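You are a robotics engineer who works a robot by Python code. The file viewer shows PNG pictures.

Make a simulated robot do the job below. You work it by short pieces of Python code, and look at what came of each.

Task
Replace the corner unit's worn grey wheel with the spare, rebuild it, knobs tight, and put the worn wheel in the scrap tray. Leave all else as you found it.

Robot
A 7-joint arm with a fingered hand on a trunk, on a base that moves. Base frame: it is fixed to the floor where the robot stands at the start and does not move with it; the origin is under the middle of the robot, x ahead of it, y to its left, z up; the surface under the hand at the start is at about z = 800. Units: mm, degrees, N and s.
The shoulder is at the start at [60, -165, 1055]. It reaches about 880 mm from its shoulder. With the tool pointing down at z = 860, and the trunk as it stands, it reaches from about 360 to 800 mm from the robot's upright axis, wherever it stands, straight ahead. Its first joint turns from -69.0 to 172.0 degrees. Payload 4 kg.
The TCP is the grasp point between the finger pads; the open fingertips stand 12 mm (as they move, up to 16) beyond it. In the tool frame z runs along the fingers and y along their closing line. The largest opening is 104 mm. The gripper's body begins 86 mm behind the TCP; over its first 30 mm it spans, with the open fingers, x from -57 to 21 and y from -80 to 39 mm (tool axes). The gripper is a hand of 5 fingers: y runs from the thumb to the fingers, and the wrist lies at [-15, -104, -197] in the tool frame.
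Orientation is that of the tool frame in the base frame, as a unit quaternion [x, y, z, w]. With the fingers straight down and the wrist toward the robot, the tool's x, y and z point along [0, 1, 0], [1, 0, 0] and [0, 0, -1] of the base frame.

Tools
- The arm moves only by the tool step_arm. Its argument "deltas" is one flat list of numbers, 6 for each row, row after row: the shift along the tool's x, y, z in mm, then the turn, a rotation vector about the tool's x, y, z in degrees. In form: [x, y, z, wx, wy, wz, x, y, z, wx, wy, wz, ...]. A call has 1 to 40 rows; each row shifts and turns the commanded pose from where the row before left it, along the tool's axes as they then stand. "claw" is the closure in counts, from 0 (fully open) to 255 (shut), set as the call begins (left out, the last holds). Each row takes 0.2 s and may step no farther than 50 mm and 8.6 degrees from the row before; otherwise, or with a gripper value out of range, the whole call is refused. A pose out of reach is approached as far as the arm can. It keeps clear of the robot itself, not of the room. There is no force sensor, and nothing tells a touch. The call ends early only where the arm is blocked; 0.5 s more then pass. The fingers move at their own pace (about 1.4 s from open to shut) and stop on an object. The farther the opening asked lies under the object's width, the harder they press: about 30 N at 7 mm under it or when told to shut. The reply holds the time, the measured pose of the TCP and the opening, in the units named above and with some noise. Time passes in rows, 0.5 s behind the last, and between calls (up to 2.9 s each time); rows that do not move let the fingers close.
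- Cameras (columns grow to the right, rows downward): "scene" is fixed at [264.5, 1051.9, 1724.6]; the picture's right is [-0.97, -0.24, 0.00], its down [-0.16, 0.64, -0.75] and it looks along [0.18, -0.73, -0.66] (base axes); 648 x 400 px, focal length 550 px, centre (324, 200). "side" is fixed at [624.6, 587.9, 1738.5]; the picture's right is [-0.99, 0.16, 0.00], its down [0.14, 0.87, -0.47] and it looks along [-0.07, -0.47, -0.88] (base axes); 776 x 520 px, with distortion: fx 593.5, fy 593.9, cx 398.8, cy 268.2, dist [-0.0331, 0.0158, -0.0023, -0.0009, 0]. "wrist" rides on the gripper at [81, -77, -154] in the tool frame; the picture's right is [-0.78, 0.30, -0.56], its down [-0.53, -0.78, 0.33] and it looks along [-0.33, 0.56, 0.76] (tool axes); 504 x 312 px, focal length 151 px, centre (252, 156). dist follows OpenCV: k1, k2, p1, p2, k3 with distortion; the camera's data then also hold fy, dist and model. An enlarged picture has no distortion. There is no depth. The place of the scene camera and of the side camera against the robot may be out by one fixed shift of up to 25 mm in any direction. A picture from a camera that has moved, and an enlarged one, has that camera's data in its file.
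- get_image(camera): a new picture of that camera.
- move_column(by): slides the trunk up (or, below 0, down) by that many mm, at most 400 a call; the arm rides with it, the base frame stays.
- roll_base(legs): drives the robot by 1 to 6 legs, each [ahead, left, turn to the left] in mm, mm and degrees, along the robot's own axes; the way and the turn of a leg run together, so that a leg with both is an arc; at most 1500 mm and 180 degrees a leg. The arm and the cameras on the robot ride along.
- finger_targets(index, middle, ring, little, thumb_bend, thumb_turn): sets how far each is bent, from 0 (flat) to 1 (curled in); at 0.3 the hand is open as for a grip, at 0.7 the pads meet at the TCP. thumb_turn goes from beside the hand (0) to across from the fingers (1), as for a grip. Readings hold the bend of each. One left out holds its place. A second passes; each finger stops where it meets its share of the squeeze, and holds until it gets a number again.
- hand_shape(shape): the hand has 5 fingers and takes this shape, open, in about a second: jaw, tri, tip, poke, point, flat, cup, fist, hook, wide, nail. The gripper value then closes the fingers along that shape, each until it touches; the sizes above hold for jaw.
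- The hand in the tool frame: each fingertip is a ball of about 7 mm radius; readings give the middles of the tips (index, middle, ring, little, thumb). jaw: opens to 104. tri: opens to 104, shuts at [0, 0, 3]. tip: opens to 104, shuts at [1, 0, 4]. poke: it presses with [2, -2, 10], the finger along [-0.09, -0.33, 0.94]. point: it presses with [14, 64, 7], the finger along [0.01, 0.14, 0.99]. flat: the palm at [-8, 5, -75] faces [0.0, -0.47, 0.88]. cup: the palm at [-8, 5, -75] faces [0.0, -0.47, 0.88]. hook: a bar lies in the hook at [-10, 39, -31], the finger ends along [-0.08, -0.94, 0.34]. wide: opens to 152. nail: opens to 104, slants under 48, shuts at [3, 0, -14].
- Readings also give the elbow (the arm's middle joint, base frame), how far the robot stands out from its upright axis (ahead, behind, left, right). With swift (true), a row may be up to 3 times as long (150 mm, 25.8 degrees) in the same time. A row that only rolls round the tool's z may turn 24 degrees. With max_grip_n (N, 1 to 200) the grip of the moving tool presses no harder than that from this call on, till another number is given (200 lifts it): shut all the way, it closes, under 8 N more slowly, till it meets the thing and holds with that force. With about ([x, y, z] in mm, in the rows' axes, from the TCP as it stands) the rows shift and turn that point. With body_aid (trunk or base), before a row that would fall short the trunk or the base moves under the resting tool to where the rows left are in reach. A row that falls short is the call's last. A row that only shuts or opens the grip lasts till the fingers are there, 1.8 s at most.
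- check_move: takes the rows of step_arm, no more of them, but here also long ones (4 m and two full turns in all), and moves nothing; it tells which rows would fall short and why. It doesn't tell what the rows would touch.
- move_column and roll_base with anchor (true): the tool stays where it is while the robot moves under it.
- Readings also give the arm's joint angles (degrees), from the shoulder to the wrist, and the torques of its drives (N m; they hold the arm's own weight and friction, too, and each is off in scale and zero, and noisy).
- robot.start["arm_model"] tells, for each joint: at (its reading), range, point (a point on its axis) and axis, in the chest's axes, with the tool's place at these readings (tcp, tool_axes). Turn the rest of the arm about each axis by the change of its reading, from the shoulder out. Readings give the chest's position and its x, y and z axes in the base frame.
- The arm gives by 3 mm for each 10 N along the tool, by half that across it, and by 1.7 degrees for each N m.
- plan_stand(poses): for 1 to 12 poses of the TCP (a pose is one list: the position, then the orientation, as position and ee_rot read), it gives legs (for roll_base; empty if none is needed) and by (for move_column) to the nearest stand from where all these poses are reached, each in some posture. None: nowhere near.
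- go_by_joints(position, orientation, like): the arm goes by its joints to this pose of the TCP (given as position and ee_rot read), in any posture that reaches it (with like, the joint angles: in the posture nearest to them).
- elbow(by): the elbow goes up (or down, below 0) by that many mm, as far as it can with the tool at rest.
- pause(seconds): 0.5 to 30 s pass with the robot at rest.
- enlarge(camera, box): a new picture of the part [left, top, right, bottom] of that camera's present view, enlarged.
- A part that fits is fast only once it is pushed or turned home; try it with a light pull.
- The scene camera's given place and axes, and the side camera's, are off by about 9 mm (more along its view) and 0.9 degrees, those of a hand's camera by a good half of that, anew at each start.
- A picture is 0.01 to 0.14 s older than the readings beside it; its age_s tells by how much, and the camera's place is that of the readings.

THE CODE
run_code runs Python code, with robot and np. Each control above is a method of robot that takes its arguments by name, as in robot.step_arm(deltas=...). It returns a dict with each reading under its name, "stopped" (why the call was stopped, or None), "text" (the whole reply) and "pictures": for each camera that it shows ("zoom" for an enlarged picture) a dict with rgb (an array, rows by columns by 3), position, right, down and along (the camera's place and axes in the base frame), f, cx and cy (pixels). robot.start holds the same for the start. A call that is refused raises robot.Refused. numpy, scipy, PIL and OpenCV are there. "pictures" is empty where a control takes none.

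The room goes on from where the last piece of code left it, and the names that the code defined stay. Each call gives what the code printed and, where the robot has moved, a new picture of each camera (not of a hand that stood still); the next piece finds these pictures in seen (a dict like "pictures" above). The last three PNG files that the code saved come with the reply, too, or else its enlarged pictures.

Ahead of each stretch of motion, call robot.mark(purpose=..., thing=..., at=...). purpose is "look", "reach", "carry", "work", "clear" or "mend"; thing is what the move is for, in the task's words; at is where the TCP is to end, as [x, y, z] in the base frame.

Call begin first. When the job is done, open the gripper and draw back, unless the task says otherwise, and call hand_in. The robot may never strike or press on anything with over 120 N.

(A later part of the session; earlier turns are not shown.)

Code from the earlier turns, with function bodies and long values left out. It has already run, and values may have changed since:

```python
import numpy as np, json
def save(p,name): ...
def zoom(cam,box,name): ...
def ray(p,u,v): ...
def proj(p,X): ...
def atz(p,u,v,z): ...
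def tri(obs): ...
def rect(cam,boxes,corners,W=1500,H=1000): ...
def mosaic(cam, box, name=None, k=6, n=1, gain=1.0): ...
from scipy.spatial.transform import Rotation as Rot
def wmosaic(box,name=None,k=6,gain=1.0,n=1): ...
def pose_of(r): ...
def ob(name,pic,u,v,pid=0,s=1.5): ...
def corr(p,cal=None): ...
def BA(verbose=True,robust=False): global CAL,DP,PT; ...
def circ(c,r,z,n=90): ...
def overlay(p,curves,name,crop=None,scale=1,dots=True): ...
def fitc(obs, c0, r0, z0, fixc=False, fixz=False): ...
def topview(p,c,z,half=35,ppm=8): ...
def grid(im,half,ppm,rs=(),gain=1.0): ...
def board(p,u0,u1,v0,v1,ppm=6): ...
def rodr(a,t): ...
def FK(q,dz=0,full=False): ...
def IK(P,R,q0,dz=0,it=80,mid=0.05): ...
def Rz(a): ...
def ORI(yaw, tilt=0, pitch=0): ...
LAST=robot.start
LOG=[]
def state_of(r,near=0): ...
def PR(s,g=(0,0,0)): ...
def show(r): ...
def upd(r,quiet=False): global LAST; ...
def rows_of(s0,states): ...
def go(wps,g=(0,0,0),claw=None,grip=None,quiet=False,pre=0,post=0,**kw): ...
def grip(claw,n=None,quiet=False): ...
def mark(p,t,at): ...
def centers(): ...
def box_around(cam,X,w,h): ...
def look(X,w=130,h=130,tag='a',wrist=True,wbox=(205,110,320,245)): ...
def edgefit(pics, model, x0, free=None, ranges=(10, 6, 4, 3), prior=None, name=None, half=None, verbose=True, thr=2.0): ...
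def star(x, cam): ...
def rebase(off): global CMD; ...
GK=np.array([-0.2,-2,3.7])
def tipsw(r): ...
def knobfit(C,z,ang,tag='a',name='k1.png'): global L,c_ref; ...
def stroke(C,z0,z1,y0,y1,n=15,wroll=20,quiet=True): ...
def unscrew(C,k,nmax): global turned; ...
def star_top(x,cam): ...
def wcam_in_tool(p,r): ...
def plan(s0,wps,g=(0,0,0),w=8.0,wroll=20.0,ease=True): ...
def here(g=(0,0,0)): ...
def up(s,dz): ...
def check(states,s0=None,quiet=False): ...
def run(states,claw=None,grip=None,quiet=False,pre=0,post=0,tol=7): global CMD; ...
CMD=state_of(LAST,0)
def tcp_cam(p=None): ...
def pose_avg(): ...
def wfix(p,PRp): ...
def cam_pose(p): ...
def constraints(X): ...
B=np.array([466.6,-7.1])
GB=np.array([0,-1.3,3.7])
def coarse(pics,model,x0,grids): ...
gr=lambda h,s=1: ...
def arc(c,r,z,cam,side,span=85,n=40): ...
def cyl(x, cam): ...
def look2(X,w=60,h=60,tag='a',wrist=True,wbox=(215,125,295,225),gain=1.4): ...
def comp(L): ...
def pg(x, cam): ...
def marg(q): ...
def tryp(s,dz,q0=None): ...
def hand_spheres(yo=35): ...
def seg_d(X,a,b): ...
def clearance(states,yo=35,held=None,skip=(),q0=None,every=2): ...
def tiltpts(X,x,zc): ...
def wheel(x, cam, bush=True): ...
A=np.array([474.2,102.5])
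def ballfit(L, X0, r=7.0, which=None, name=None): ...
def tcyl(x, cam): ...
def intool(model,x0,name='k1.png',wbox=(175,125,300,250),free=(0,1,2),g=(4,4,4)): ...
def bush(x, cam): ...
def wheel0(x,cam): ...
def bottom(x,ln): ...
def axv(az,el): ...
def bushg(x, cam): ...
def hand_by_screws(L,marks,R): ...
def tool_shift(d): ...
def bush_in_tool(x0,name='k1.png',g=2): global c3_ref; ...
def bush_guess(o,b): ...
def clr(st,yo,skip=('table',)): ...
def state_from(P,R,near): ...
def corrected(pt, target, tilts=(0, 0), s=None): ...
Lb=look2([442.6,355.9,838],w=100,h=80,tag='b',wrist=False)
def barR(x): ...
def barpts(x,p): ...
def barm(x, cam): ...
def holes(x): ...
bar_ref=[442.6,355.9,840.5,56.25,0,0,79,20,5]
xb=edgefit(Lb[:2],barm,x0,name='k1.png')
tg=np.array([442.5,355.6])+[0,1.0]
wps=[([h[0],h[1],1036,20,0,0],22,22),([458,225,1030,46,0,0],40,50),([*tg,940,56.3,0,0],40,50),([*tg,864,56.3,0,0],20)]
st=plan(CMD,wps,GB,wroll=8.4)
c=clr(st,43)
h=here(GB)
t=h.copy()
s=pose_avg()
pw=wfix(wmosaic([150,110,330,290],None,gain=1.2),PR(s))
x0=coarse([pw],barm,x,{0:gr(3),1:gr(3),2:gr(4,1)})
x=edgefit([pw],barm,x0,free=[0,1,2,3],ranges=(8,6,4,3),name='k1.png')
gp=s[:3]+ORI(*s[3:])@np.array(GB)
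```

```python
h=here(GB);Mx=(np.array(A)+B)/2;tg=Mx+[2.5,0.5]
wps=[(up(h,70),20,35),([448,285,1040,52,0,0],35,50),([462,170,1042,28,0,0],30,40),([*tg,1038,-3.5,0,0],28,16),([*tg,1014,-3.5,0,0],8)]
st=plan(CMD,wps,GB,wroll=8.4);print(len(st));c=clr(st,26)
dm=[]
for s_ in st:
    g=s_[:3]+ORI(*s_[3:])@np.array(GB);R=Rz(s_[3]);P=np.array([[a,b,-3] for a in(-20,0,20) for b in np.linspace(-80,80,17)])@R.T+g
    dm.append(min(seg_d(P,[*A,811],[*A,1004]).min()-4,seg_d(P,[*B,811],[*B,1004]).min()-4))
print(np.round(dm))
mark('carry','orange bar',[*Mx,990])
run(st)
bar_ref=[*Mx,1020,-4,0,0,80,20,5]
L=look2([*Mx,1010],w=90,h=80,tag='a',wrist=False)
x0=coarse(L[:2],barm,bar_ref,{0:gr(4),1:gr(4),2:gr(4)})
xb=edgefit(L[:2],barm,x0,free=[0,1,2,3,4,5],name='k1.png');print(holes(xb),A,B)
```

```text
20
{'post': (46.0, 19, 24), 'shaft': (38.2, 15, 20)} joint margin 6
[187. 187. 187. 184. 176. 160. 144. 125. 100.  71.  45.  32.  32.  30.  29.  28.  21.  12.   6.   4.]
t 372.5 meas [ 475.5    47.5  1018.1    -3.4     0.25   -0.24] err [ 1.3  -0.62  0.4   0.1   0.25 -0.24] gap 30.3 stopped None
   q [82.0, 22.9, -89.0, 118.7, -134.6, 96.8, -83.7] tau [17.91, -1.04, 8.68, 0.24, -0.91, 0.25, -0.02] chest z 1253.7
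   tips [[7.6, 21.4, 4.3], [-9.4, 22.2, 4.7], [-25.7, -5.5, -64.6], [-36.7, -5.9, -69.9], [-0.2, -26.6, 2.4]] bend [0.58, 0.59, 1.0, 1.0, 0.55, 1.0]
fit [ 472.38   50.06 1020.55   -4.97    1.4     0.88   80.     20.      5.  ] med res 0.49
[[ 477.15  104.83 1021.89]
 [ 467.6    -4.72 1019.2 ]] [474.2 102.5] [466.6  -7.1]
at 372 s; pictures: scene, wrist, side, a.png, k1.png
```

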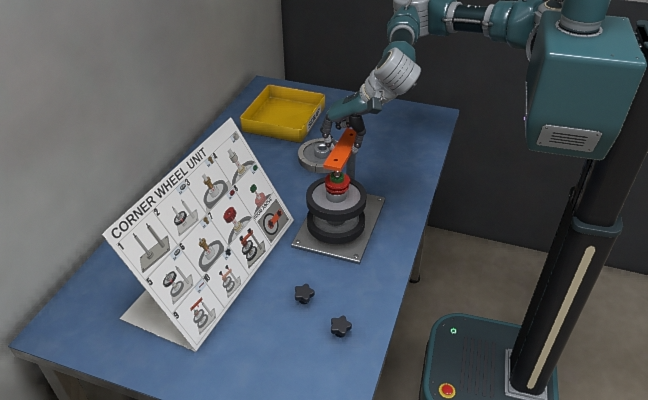

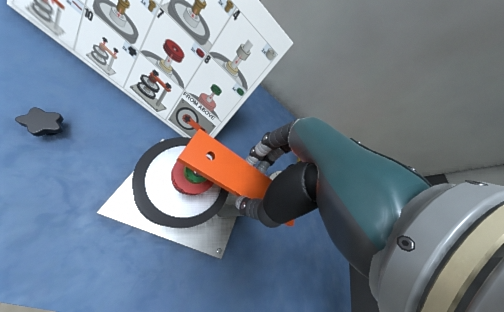

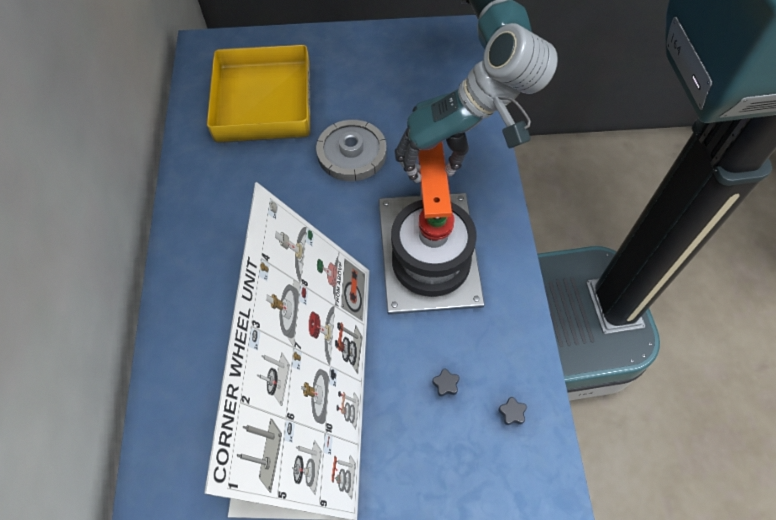

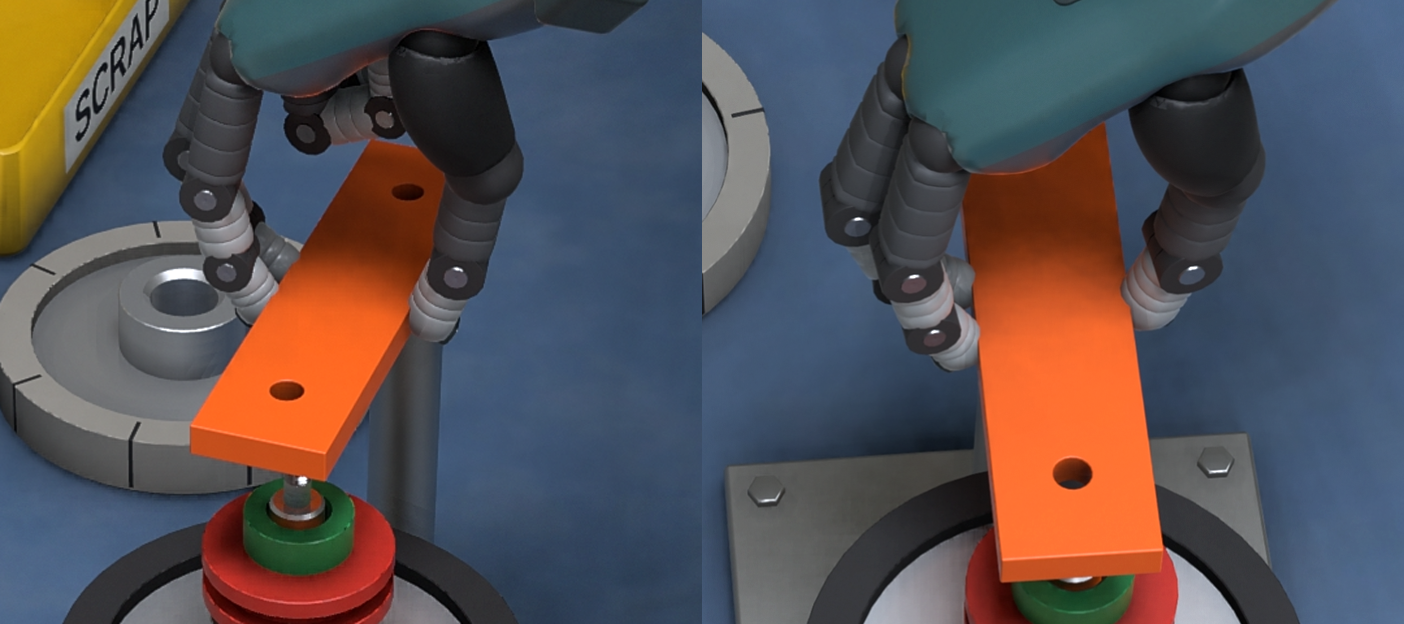

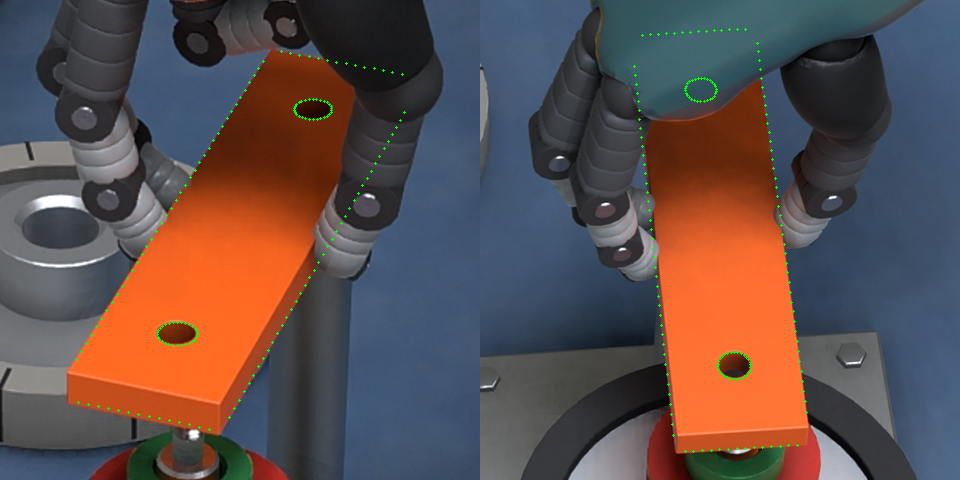

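```python
def bar_to(xb,ztop,lev=1.0):
    P,R=PR(CMD);x2=np.array(xb,float).copy();x2[3]=-3.97;x2[4:6]*=(1-lev)
    Rc=barR(x2)@barR(xb).T;pt=barpts(xb,[[0,0,-8]])[0]
    return state_from(np.array([*Mx,ztop-8])+Rc@(P-pt),Rc@R,CMD[3])
s1=bar_to(xb,1015.5,0.8);print(s1,CMD)
go([(s1,3)])
L=look2([*Mx,1010],w=90,h=80,tag='a',wrist=False)
x0=coarse(L[:2],barm,[*Mx,1015.5,-4,0.3,0.2,80,20,5],{0:gr(2),1:gr(2),2:gr(2)})
xb=edgefit(L[:2],barm,x0,free=[0,1,2,3,4,5],name='k1.png');print(holes(xb),A,B)
```

```text
[ 472.31   45.7  1012.71   -2.51   -1.14   -0.68] [ 474.2    48.12 1017.7    -3.5     0.      0.  ]
t 373.5 meas [ 473.9    47.4  1013.     -2.92   -0.87   -0.91] err [ 1.59  1.7   0.29 -0.42  0.27 -0.24] gap 30.3 stopped None
   q [81.9, 22.9, -90.2, 119.3, -135.9, 97.0, -83.7] tau [17.26, -0.32, 8.88, 0.67, -0.91, 0.19, -0.02] chest z 1253.7
   tips [[7.6, 21.4, 4.3], [-9.4, 22.2, 4.7], [-25.7, -5.5, -64.6], [-36.7, -5.9, -69.9], [-0.2, -26.6, 2.4]] bend [0.58, 0.59, 1.0, 1.0, 0.55, 1.0]
fit [ 470.23   47.64 1014.78   -3.83    0.24   -0.07   80.     20.      5.  ] med res 0.45
[[ 473.9   102.52 1015.02]
 [ 466.55   -7.23 1014.55]] [474.2 102.5] [466.6  -7.1]
at 374 s; pictures: scene, wrist, side, a.png, k1.png
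```

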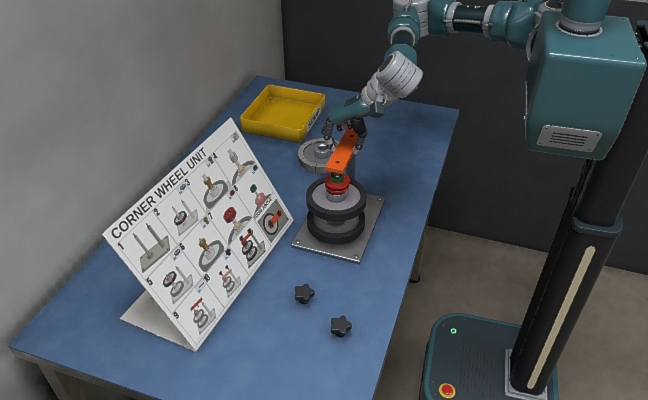

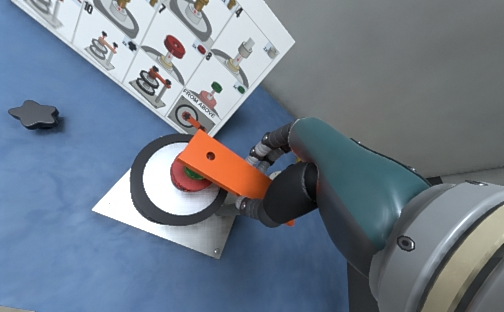

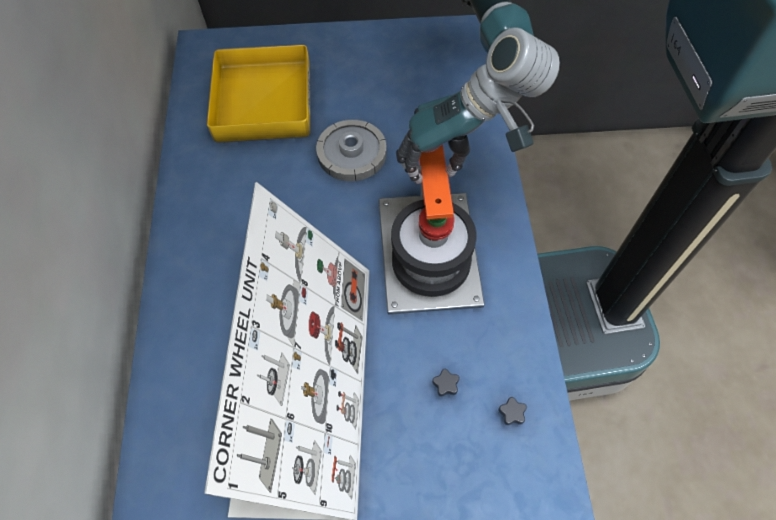

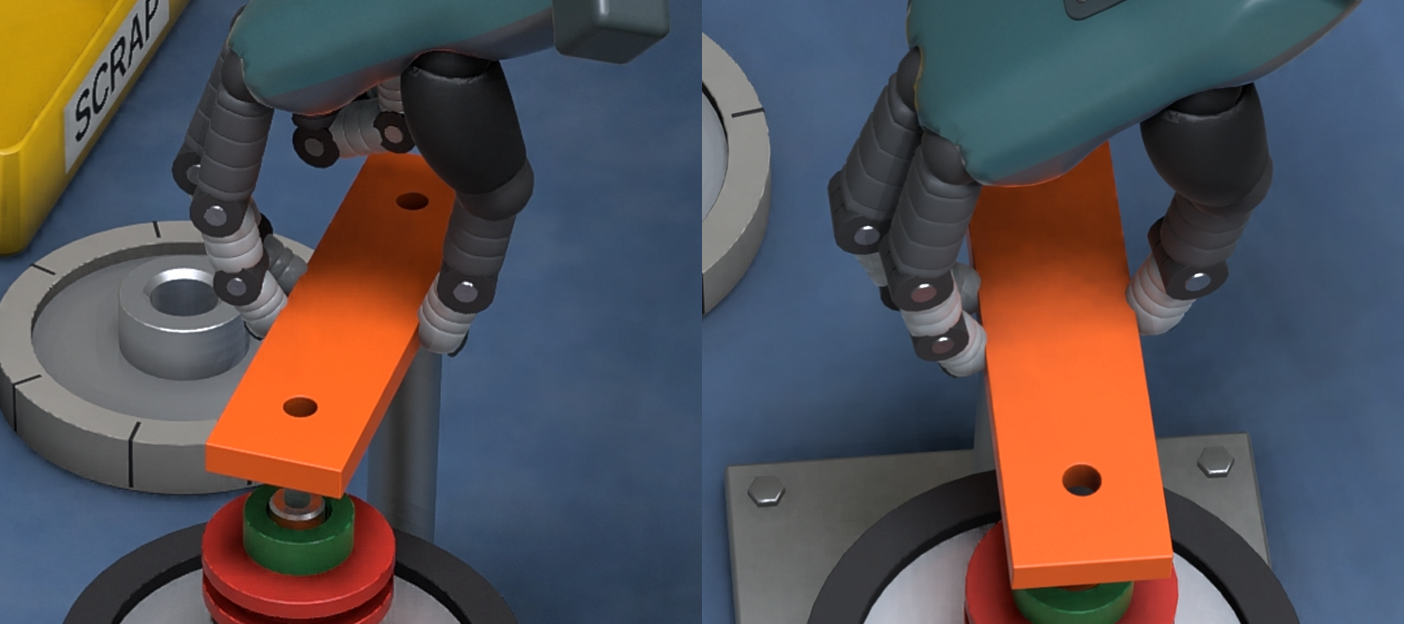

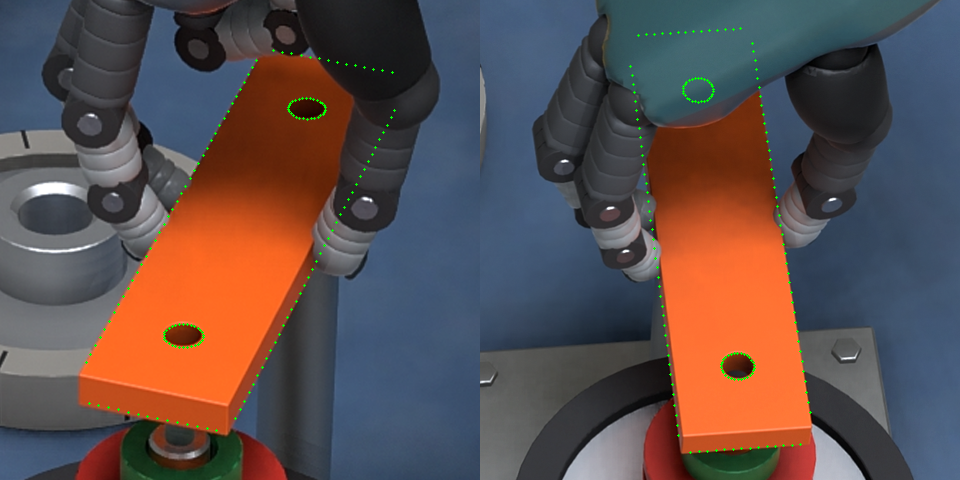

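```python
go([(up(CMD,-10),3)],quiet=True)
L=look2([*Mx,1000],w=90,h=80,tag='a',wrist=False)
x0=coarse(L[:2],barm,[*Mx,1005,-4,0.2,0,80,20,5],{0:gr(2),1:gr(2),2:gr(3)})
xb=edgefit(L[:2],barm,x0,free=[0,1,2,3,4,5],name='k1.png');H=holes(xb);print(H)
if H[:,2].max()<1008 and abs(H[0,2]-H[1,2])<2.5:
    s1=up(CMD,-(xb[2]-992));s1[:2]+=0.7*(Mx-xb[:2])
    go([(s1,4)])
    L=look2([*Mx,990],w=90,h=80,tag='a',wrist=False)
    x0=coarse(L[:2],barm,[*Mx,992,-4,0,0,80,20,5],{0:gr(2),1:gr(2),2:gr(3)})
    xb=edgefit(L[:2],barm,x0,free=[0,1,2,3,4,5],name='k1.png');H=holes(xb);print(H)
```

```text
fit [ 470.32   47.56 1004.69   -3.69   -1.23   -0.73   80.     20.      5.  ] med res 0.48
[[ 473.86  102.43 1003.51]
 [ 466.77   -7.31 1005.86]]
t 376.4 meas [473.5   47.9  990.7   -3.09  -0.78  -0.99] err [ 1.13  2.1   0.67 -0.58  0.35 -0.31] gap 30.6 stopped None
   q [79.2, 22.8, -91.6, 118.6, -139.1, 95.9, -83.4] tau [17.65, 0.07, 8.73, 1.01, -0.88, 0.08, -0.01] chest z 1253.7
   tips [[7.6, 21.4, 4.3], [-8.6, 21.5, 3.1], [-25.7, -5.5, -64.6], [-36.7, -5.9, -69.9], [-0.2, -26.6, 2.4]] bend [0.58, 0.6, 1.0, 1.0, 0.55, 1.0]
fit [469.57  48.56 993.22  -3.88  -1.03  -0.32  80.    20.     5.  ] med res 0.45
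[[473.3  103.43 992.23]
 [465.85  -6.3  994.2 ]]
at 376 s; pictures: scene, wrist, side, a.png, k1.png
```

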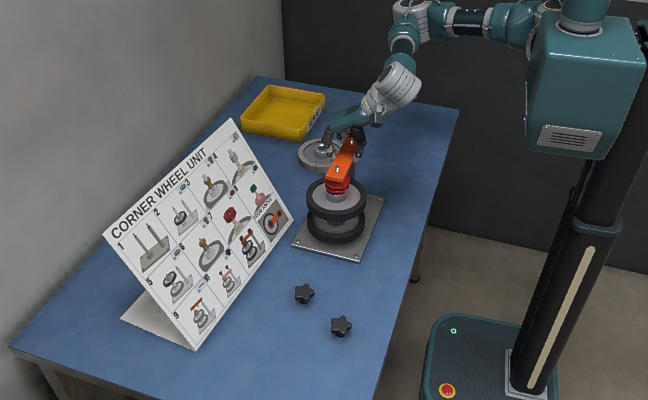

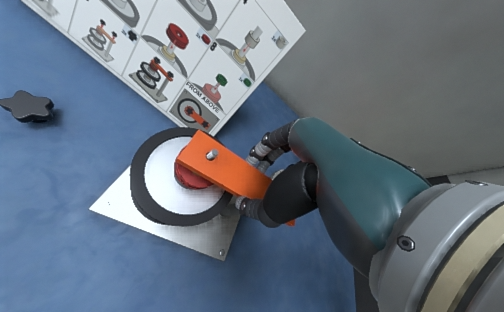

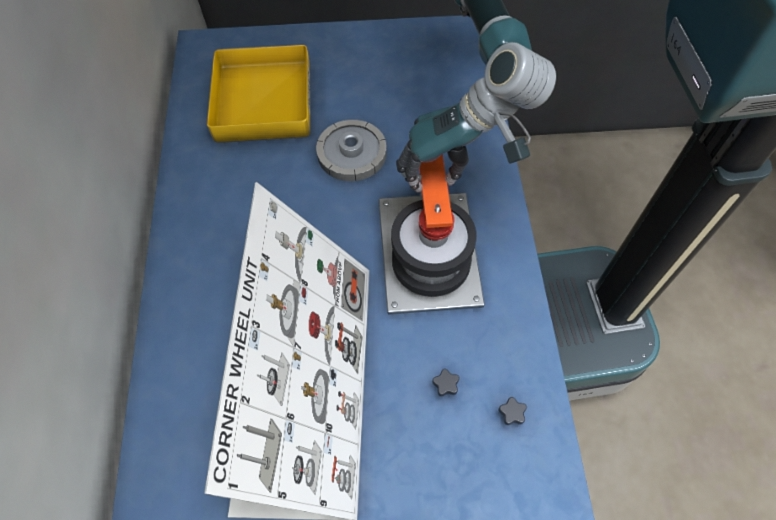

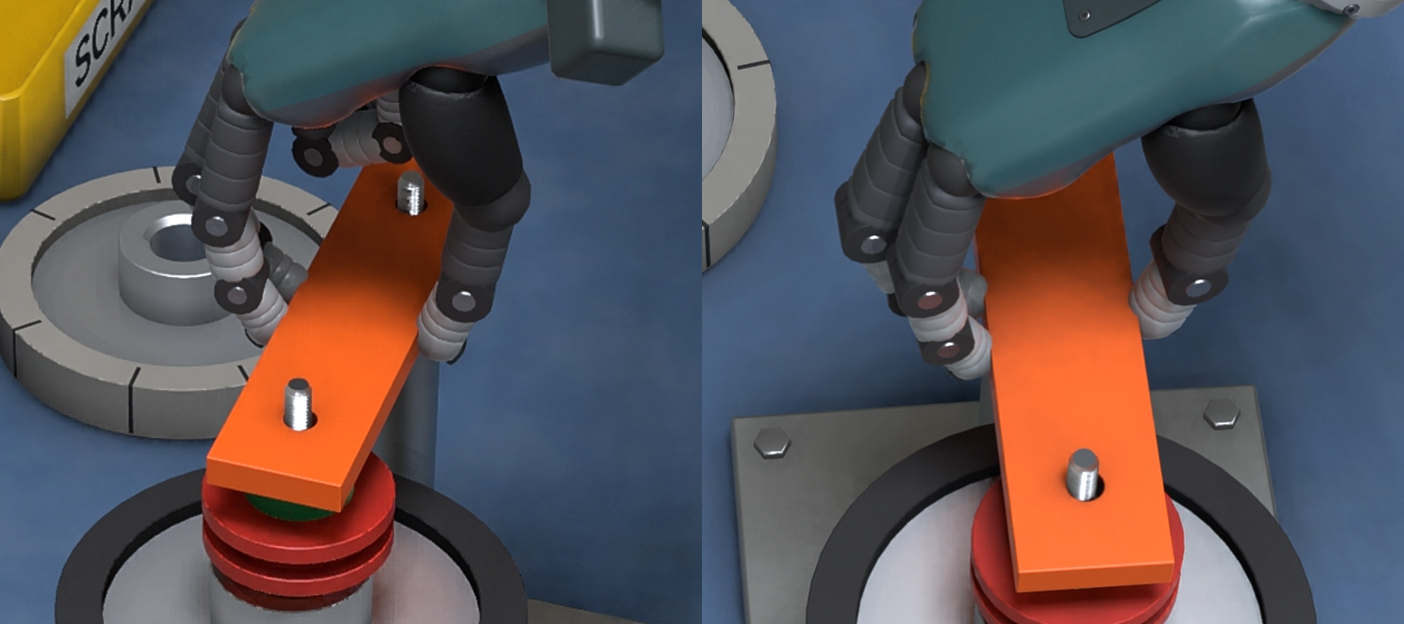

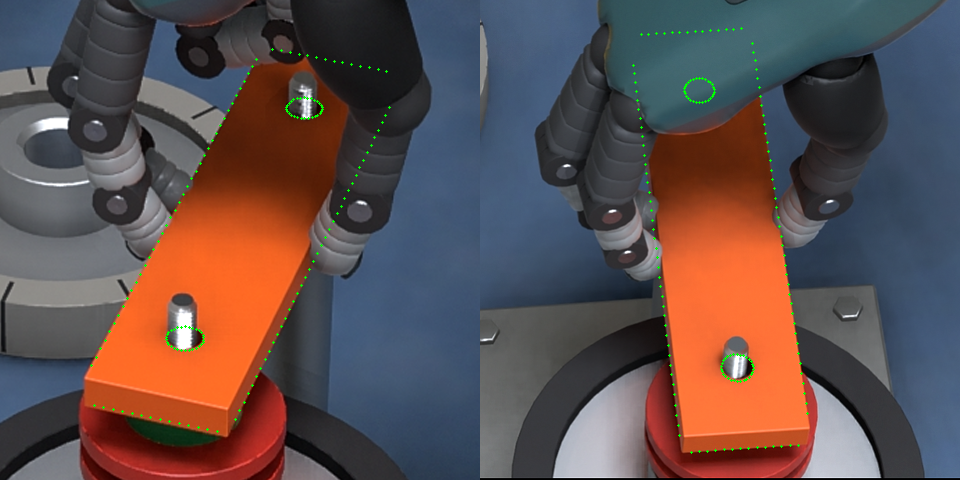

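```python
s1=up(CMD,-2.6);s1[:2]+=[0.7,-0.8];s1[4]+=0.6
go([(s1,2)],claw=255,grip=6)
L=look2([*Mx,990],w=90,h=80,tag='a',wrist=False)
xb=edgefit(L[:2],barm,[*Mx,991.3,-4,0,0,80,20,5],free=[0,1,2,3,4,5]);print(holes(xb))
K1=np.array([394.8,385.8]);K2=np.array([490,323.8])
res=[]
for K,tg_ in ((K2,'b'),(K1,'c')):
    c_ref=K;Lk=look2([*K,820],w=40,h=40,tag=tg_,wrist=False)
    x0=coarse(Lk[:2],star,[*K,831.8,50,19.15,3.35,12.5],{0:gr(4),1:gr(4),3:gr(12,4)})
    res.append(edgefit(Lk[:2],star,x0,free=[0,1,2,3],ranges=(8,5,3,2),name='k1.png' if tg_=='b' else None))
xk2,xk1=res
```

```text
t 377.5 meas [473.6   44.8  989.9   -2.51  -0.14  -0.81] err [ 0.53 -0.2   2.47 -0.01  0.39 -0.14] gap 34.3 stopped None
   q [79.0, 23.5, -91.5, 118.7, -139.2, 94.9, -83.7] tau [16.77, -1.1, 7.85, 0.73, -0.57, 0.24, -0.08] chest z 1253.7
   tips [[8.8, 22.3, 3.5], [-8.1, 21.5, 3.3], [-25.7, -5.5, -64.6], [-36.7, -5.9, -69.9], [-0.4, -29.5, 3.0]] bend [0.58, 0.59, 1.0, 1.0, 0.55, 1.0]
fit [469.56  47.67 991.98  -3.81  -0.22  -0.33  80.    20.     5.  ] med res 0.48
[[473.22 102.55 991.77]
 [465.91  -7.21 992.19]]
fit [489.71 323.41 830.9   52.05  19.15   3.35  12.5 ] med res 0.29
fit [394.58 385.35 831.05  49.19  19.15   3.35  12.5 ] med res 0.31
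at 378 s; pictures: scene, wrist, side, b.png, k1.png, c.png
```

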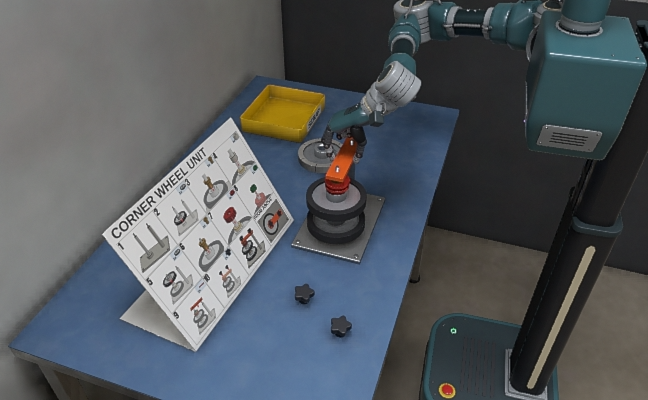

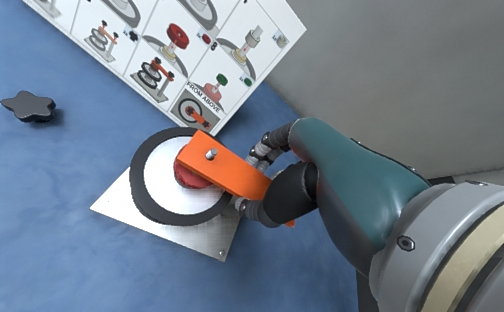

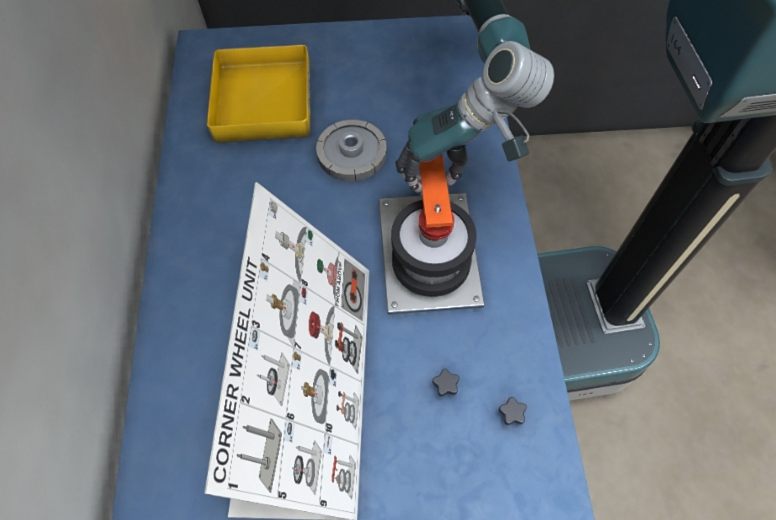

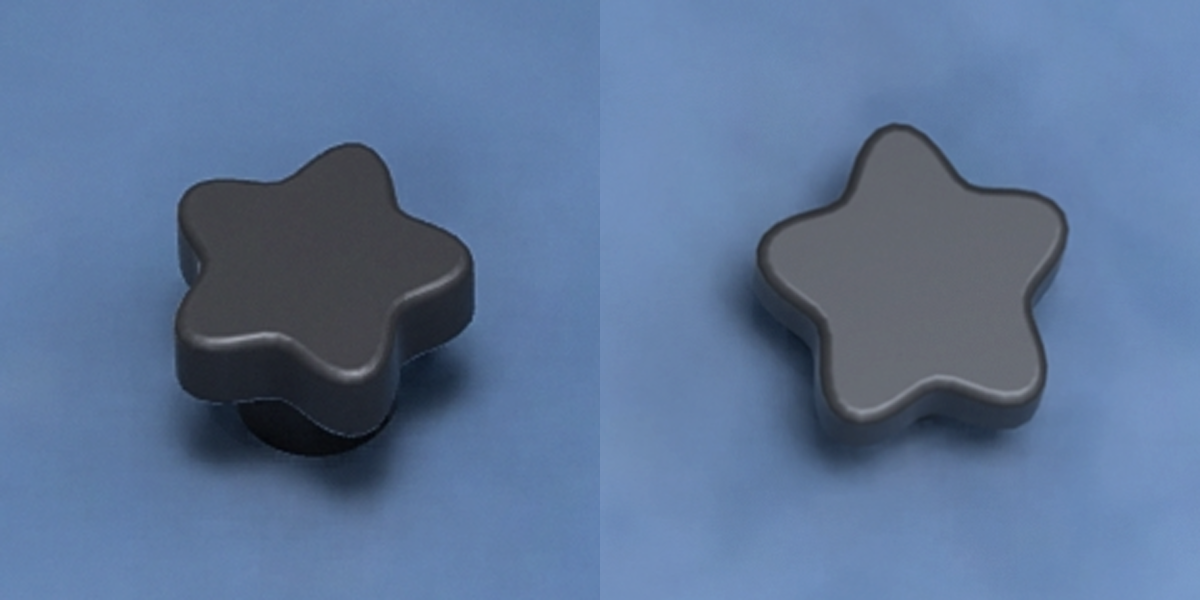

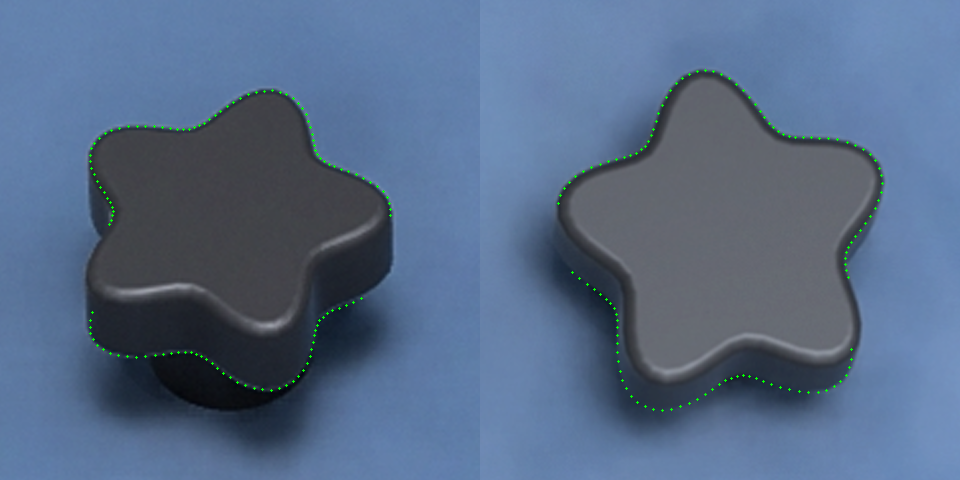

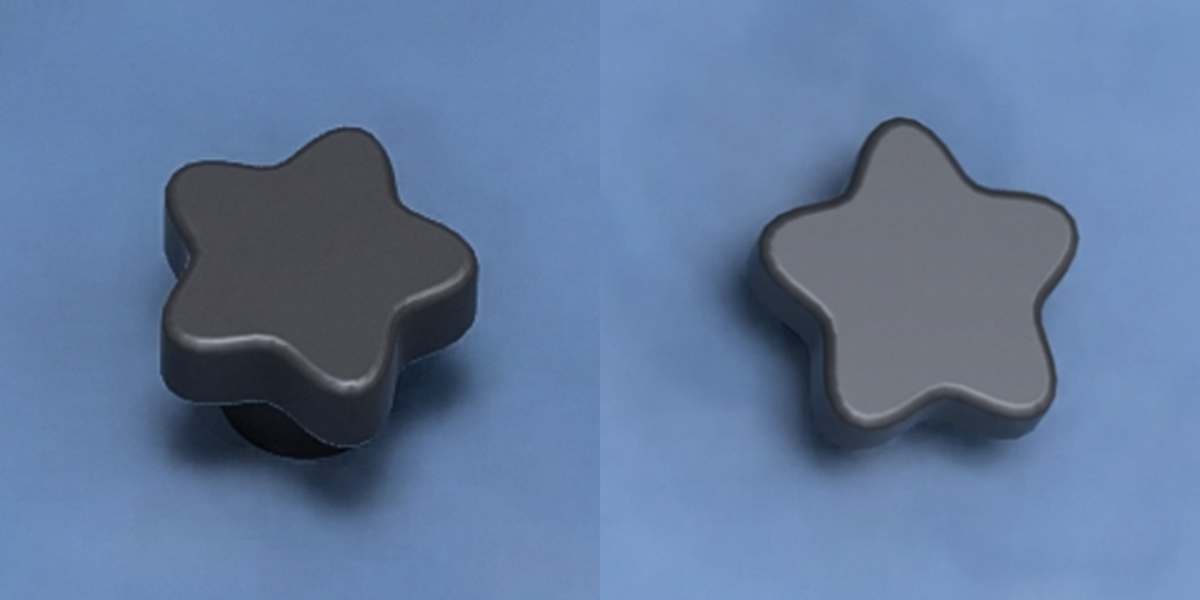

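```python
for e in LOG:
    if e['clock']<137 and 'position' in e:
        s=state_of(e,0);print(e['clock'],np.round(s,1),e['finger_gap'],e['joint angles'],e['joint torques'][4:],e['chest position'][2])
print(LAST["joints allow a turn about the tool's z of"])
```

```text
3.0 [ 304.7  182.1 1180.2    0.    -0.1    0.1] 103.9 [123.6, -5.3, -85.1, 116.7, -90.7, 96.1, -58.2] [-0.52, 0.62, -0.13] 1254.6
4.0 [ 305.7  183.  1180.4    0.    -0.1    0.1] 101.9 [123.7, -5.3, -85.1, 116.6, -90.6, 96.1, -58.2] [-0.55, 0.48, -0.11] 1254.6
9.6 [ 471.4  105.2 1050.8 -165.8    0.2   -0.1] 73.4 [94.6, -3.5, -99.3, 59.0, -53.3, 109.0, 51.0] [0.75, 0.55, -0.1] 1256.2
11.3 [ 472.3  102.1 1018.9 -166.4   -0.4    0.3] 64.7 [91.2, -2.4, -99.3, 60.1, -56.5, 106.5, 50.5] [0.68, 0.55, -0.07] 1254.3
13.4 [ 473.9  102.  1019.2 -166.4   -0.4    0.3] 27.1 [91.2, -2.4, -99.3, 60.0, -56.5, 106.5, 50.5] [1.08, 0.9, -0.09] 1254.9
18.0 [ 475.3  104.2 1020.2   50.1    0.2   -0.4] 22.7 [102.9, 24.2, -111.4, 112.8, -116.0, 43.3, -127.0] [-0.25, -0.64, 0.05] 1257.3
22.8 [ 473.8  104.3 1019.7  121.6   -0.1   -0.2] 58.7 [91.8, 18.9, -98.9, 84.8, -53.6, 63.4, 113.4] [0.68, -0.29, -0.06] 1255.3
27.9 [ 474.5  104.6 1021.4   50.     0.1   -0.2] 29.1 [102.2, 24.2, -110.3, 112.4, -115.4, 44.2, -127.8] [-0.87, 0.06, -0.28] 1257.9
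32.7 [ 471.5  103.1 1020.1  118.1    0.1   -0.3] 58.7 [93.4, 19.8, -100.6, 86.6, -53.1, 60.4, 116.6] [0.71, -0.21, -0.13] 1251.9
37.6 [ 476.3  105.1 1022.4   49.9   -0.2   -0.1] 27.5 [104.8, 23.1, -112.7, 112.4, -115.0, 42.5, -126.2] [-0.61, 0.46, -0.27] 1257.1
42.3 [ 472.2  105.  1021.1  113.3   -0.2   -0.3] 59.1 [93.9, 21.1, -101.2, 89.0, -54.9, 56.6, 121.8] [0.59, -0.39, -0.15] 1256.0
47.4 [ 476.1  104.2 1023.4   49.8    0.     0. ] 28.8 [103.0, 23.9, -110.3, 112.4, -114.7, 44.7, -127.6] [-0.7, -0.22, -0.19] 1255.8
52.1 [ 472.2  104.5 1022.1  119.8   -0.2   -0.2] 58.7 [92.4, 19.4, -99.7, 85.8, -53.8, 61.6, 115.2] [0.8, -0.21, -0.09] 1257.5
56.9 [ 476.1  103.8 1023.6   49.9   -0.2   -0.3] 28.7 [102.7, 24.0, -110.3, 112.7, -115.6, 44.5, -127.1] [-0.61, -0.55, -0.09] 1256.5
61.5 [ 474.5  104.9 1023.5  116.7   -0.1   -0.1] 60.2 [92.8, 20.0, -99.7, 87.0, -54.8, 59.8, 118.6] [0.63, -0.32, -0.13] 1256.6
66.8 [ 476.8  103.6 1026.2   49.9   -0.2   -0.5] 27.6 [105.0, 23.5, -112.5, 112.7, -115.1, 42.5, -126.1] [-0.19, -0.49, -0.08] 1257.0
72.0 [396.  388.4 830.1  49.8  -0.1  -0.1] 27.4 [56.1, -22.3, -96.7, 62.6, -148.9, 54.9, -130.2] [-0.36, -0.42, -0.04] 1254.7
73.7 [396.  387.5 828.4  49.8  -0.1  -0.1] 59.4 [56.1, -22.2, -96.7, 62.6, -149.0, 54.9, -130.2] [-0.36, -0.4, -0.09] 1254.8
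75.9 [ 402.3  329.5 1006.2    5.6    0.1   -0.1] 59.3 [80.1, -23.6, -91.1, 81.2, -136.2, 96.6, -83.5] [-0.53, 0.25, -0.08] 1252.1
76.2 [ 402.3  329.4 1006.1    5.7    0.     0. ] 59.3 [80.1, -23.6, -91.1, 81.2, -136.2, 96.6, -83.6] [-0.76, 0.1, -0.13] 1252.1
83.5 [ 462.6   -4.  1044.3  125.6    0.    -0.4] 59.3 [107.0, 31.1, -115.9, 93.7, -37.1, 63.2, 96.4] [0.92, 0.12, -0.12] 1253.6
84.8 [ 466.    -3.9 1018.6  122.3   -0.5   -0.3] 59.3 [104.8, 31.5, -117.3, 94.3, -38.8, 58.7, 97.6] [0.77, 0.01, -0.07] 1253.6
87.0 [ 465.2   -4.1 1018.1  122.3   -0.5   -0.3] 24.9 [104.8, 31.6, -117.3, 94.4, -38.8, 58.7, 97.5] [1.23, -0.15, -0.04] 1254.9
91.9 [ 467.9   -7.3 1019.    52.1   -0.1   -0.1] 20.7 [114.1, 38.7, -125.9, 120.7, -109.6, 31.6, -139.0] [-0.18, -2.47, 0.17] 1255.0
96.5 [ 464.4   -2.7 1019.9  125.4   -0.1   -0.2] 59.9 [104.6, 30.4, -116.6, 92.8, -38.3, 61.5, 95.3] [0.7, -0.03, -0.16] 1252.6
101.7 [ 469.    -3.  1019.5   54.1   -0.1   -0.4] 26.9 [116.4, 37.7, -128.3, 120.1, -106.4, 28.3, -142.5] [0.41, -1.09, 0.04] 1255.4
106.4 [ 466.3   -4.8 1022.2  129.     0.2   -0.2] 59.4 [102.6, 30.4, -113.4, 91.4, -40.2, 65.9, 93.9] [0.76, 0.08, -0.16] 1251.8
111.4 [ 468.5   -4.3 1022.8   54.    -0.3   -0.3] 30.6 [114.1, 39.1, -125.3, 120.3, -106.8, 31.1, -143.3] [0.5, -1.68, 0.1] 1255.8
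116.1 [ 465.3   -1.9 1022.7  127.3   -0.    -0.1] 58.3 [101.2, 31.2, -111.8, 92.3, -42.4, 64.7, 96.6] [0.66, 0.06, -0.14] 1256.8
121.1 [ 469.8   -3.9 1023.4   53.7   -0.5   -0.2] 27.1 [116.4, 37.9, -127.5, 120.5, -106.8, 29.7, -141.8] [0.62, -1.19, 0.07] 1254.2
126.0 [ 464.7   -1.9 1023.7  127.    -0.2   -0.3] 59.1 [103.5, 30.6, -114.9, 92.5, -39.4, 63.2, 95.0] [0.74, 0.01, -0.03] 1254.2
131.1 [ 468.7   -5.  1027.1   64.2   -0.7   -0.2] 24.1 [120.2, 35.9, -132.4, 117.5, -85.9, 22.6, -168.5] [0.58, -0.9, 0.08] 1254.4
132.8 [ 463.9   -4.2 1051.3   64.    -0.1   -0.2] 26.2 [114.6, 41.9, -120.4, 118.1, -86.0, 33.2, -170.3] [0.06, -0.81, -0.09] 1254.2
[280.0, -70.0]
at 378 s; pictures: none, as the robot has not moved
```

```python
def knob(x,cam): # cx,cy,ztop,tx,ty,lobe,hub r,height
    cs=star([x[0],x[1],x[2],x[5],19.15,3.35,12.5],cam)
    el=np.degrees(np.arctan2(cam[2]-x[2],np.hypot(cam[0]-c_ref[0],cam[1]-c_ref[1])))
    if el<50: cs=cs+[arc(x,x[6],x[2]-x[7],cam,'near',70)]
    return [tiltpts(c,x,x[2]) for c in cs]
c_ref=K2;Lk=look2([*K2,820],w=40,h=40,tag='b',wrist=False)
x0=coarse(Lk[:2],knob,[*xk2[:3],0,0,xk2[3],11,29.7],{6:gr(3,.5)})
xk=edgefit(Lk[:2],knob,x0,free=[0,1,2,5,6],ranges=(8,5,3,2))
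xk=edgefit(Lk[:2],knob,xk,free=[0,1,2,5,6,7],ranges=(3,2))
xk_=edgefit(Lk[:2],knob,xk,free=[0,1,2,3,4,5],ranges=(3,2),name='k1.png')
```

```text
fit [489.73 323.44 830.96   0.     0.    52.07  11.51  29.7 ] med res 0.12
fit [489.72 323.42 830.92   0.     0.    52.05  11.95  28.91] med res 0.08
fit [489.66 323.41 830.77  -0.46  -0.33  52.19  11.95  28.91] med res 0.05
at 378 s; pictures: b.png, k1.png
```

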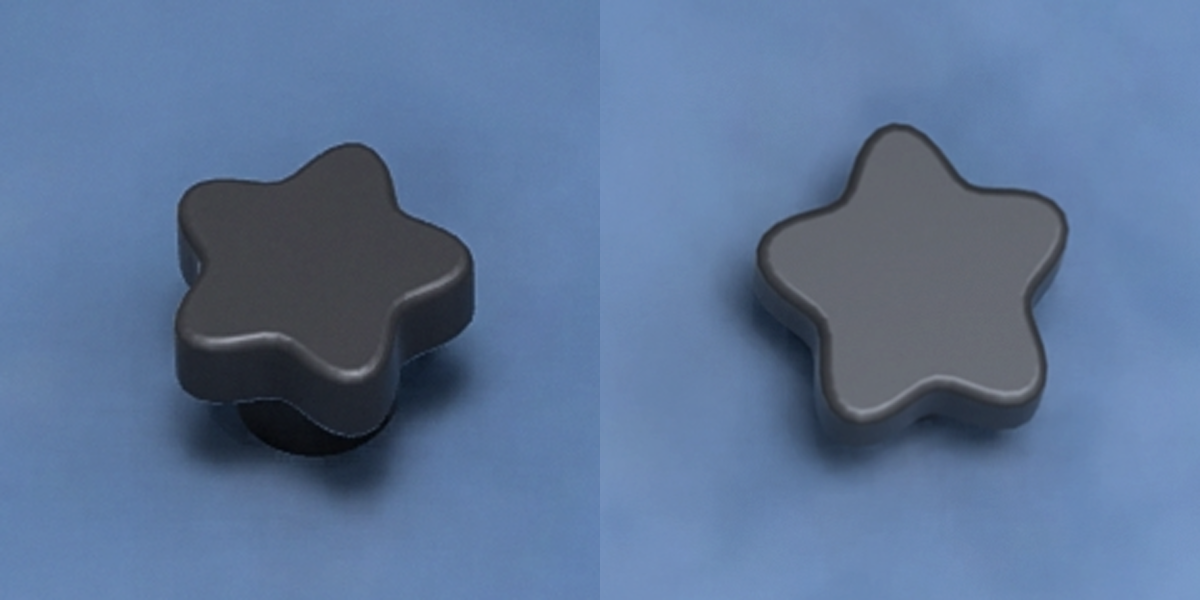

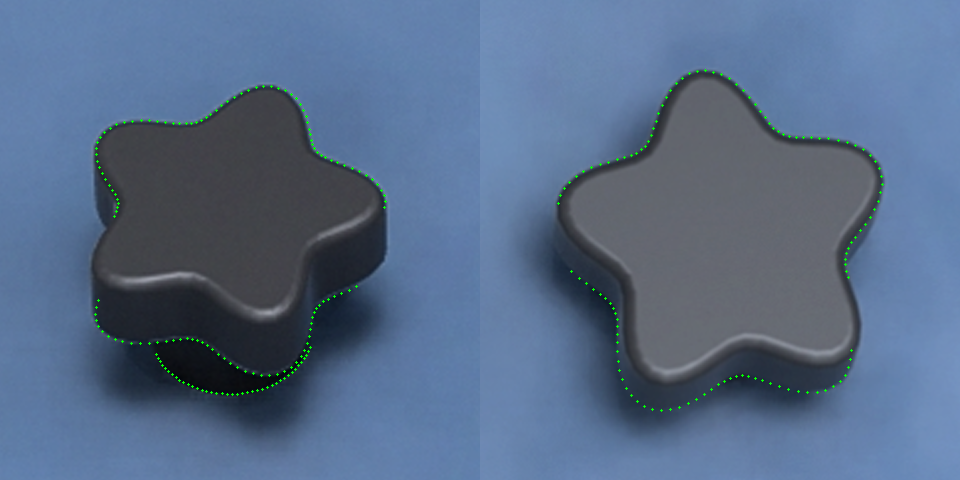

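```python
h=here(GK);print(h)
K2=xk2[:2];tg=K2+[-0.8,-1.5]
wps=[([h[0],h[1],1040,-2.5,0,0],20,22),([475,200,1036,40,0,0],40,50),([*tg,940,52,0,0],40,50),([*tg,850,52,0,0],20)]
st=plan(CMD,wps,GK,wroll=8.4);print(len(st))
c=clr(st,36)
if check(st) and min(v[0] for k,v in c.items())>5:
    mark('clear','orange bar',[h[0],h[1],1040])
    grip(110,quiet=True)
    mark('reach','knob',[*tg,828])
    run(st)
    c_ref=K2
    x,s=intool(star,[*K2,831.5,52,19.15,3.35,12.5],free=(0,1,2,3));gp=s[:3]+ORI(*s[3:])@np.array(GK)
    print(x,s,'gp',gp,x[:3]-gp)
    L=look2([*K2,840],w=50,h=50,tag='a')
```

```text
[471.1   44.85 983.7   -2.51  -0.54  -0.68]
18
{'post': (36.1, 1, 16), 'shaft': (40.0, 5, 14)} joint margin 8
check: every row is in reach
t 384.0 meas [489.3  324.8  854.4   52.08   0.07  -0.22] err [-0.68  1.19  0.7   0.08  0.07 -0.22] gap 59.3 stopped None
   q [65.5, -12.4, -95.4, 63.6, -133.6, 47.9, -142.7] tau [18.22, -5.04, 7.49, 2.03, -0.25, -0.52, -0.02] chest z 1253.8
   tips [[9.2, 37.4, 4.4], [-7.8, 37.3, 4.2], [-25.2, -7.4, -55.3], [-36.3, -8.0, -62.1], [-0.1, -37.6, 3.4]] bend [0.47, 0.47, 0.95, 0.96, 0.47, 1.0]
[491.02 324.89 828.54  52.5   19.15   3.35  12.5 ] [489.42 325.24 854.46  51.98   0.11  -0.19] gp [488.35 323.56 850.75] [  2.68   1.34 -22.21]
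at 384 s; pictures: scene, wrist, side, k1.png, a.png
```

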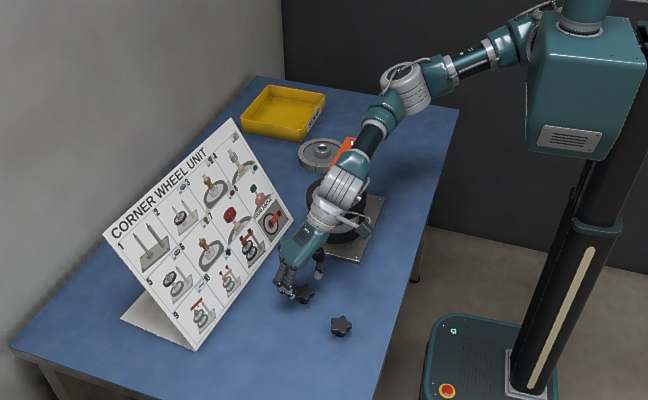

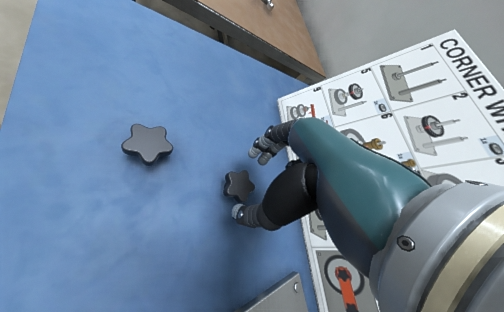

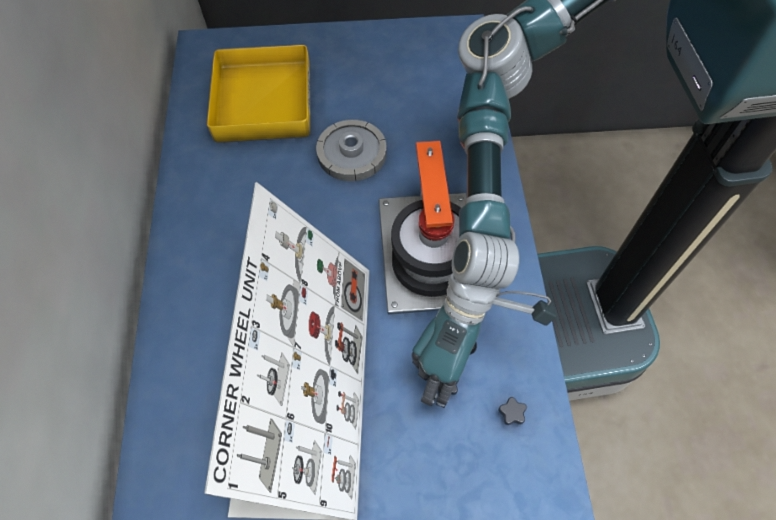

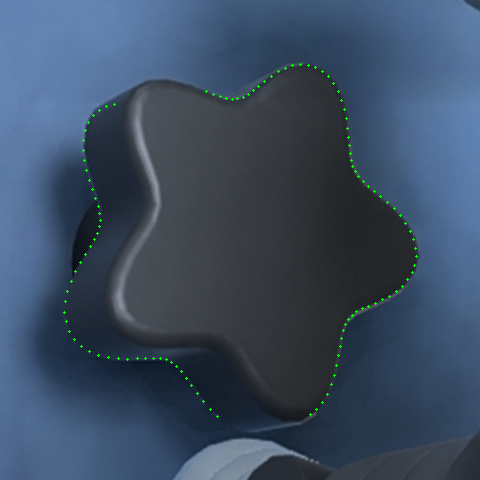

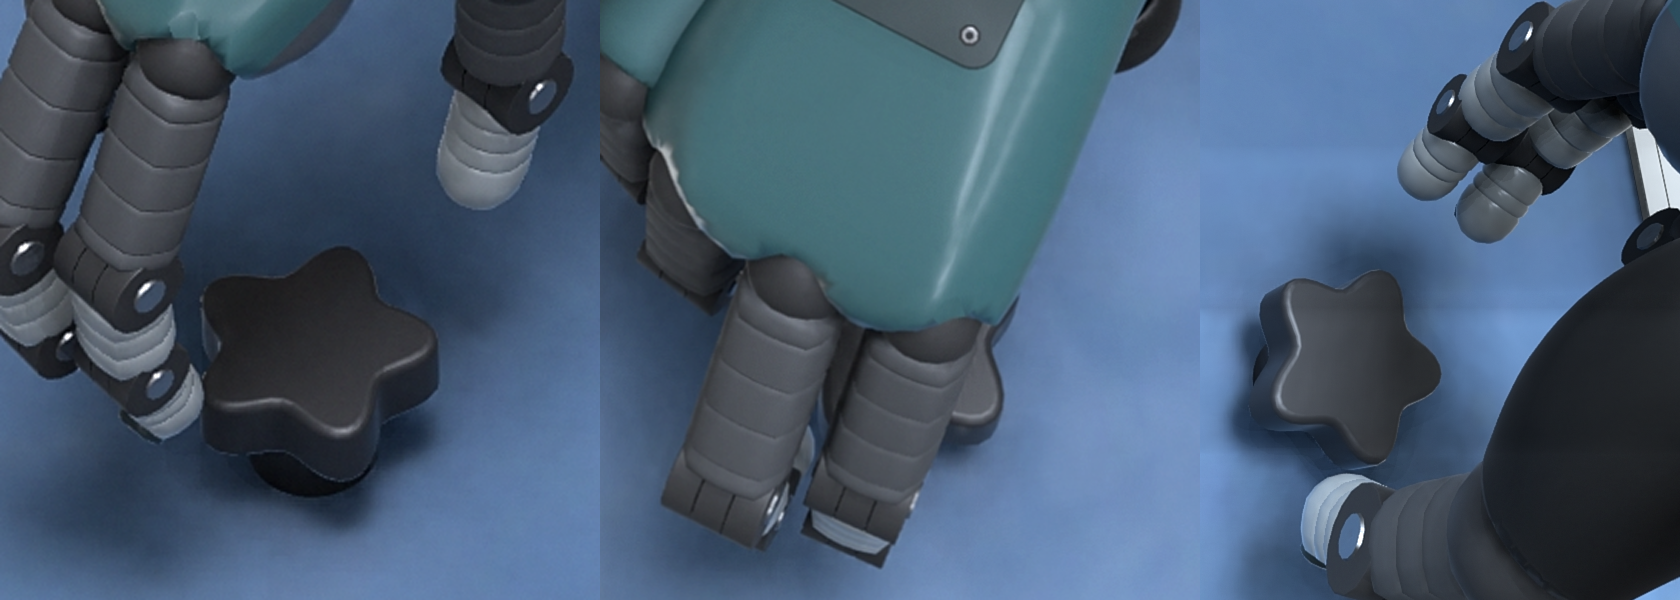

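```python
h=here(GK);t=h.copy();t[:3]+=[1.0,1.1,-26.7]
go([(up(t,12),10,6),(t,7)],GK,quiet=True)
grip(255,15)
x,s=intool(star,[*K2,831.3,52,19.15,3.35,12.5],free=(0,1,2,3),g=(3,3,2));gp=s[:3]+ORI(*s[3:])@np.array(GK)
print(x,s,'gp',gp,x[:3]-gp,tipsw(LAST))
L=look2([*K2,830],w=50,h=50,tag='a')
```

```text
t 387.4 meas [493.   325.1  828.6   51.93   0.25  -0.03] err [ 2.02  0.39  1.6  -0.07  0.25 -0.03] gap 26.9 stopped None
   q [63.3, -13.7, -96.8, 59.2, -134.1, 44.6, -143.9] tau [17.71, -5.45, 7.56, 2.15, -0.14, -0.51, -0.1] chest z 1253.8
   tips [[8.6, 19.0, 4.2], [-8.6, 19.2, 4.4], [-24.7, -7.4, -60.7], [-35.9, -7.1, -67.1], [0.8, -23.5, 3.0]] bend [0.6, 0.61, 0.98, 1.0, 0.57, 1.0]
[492.57 323.52 827.79  51.84  19.15   3.35  12.5 ] [492.44 325.06 828.12  51.94   0.18  -0.08] gp [491.35 323.37 824.42] [1.22 0.15 3.37] [[497.93 345.37 824.45]
 [511.6  334.93 824.17]
 [477.87 307.1  825.59]]
at 387 s; pictures: scene, wrist, side, k1.png, a.png
```

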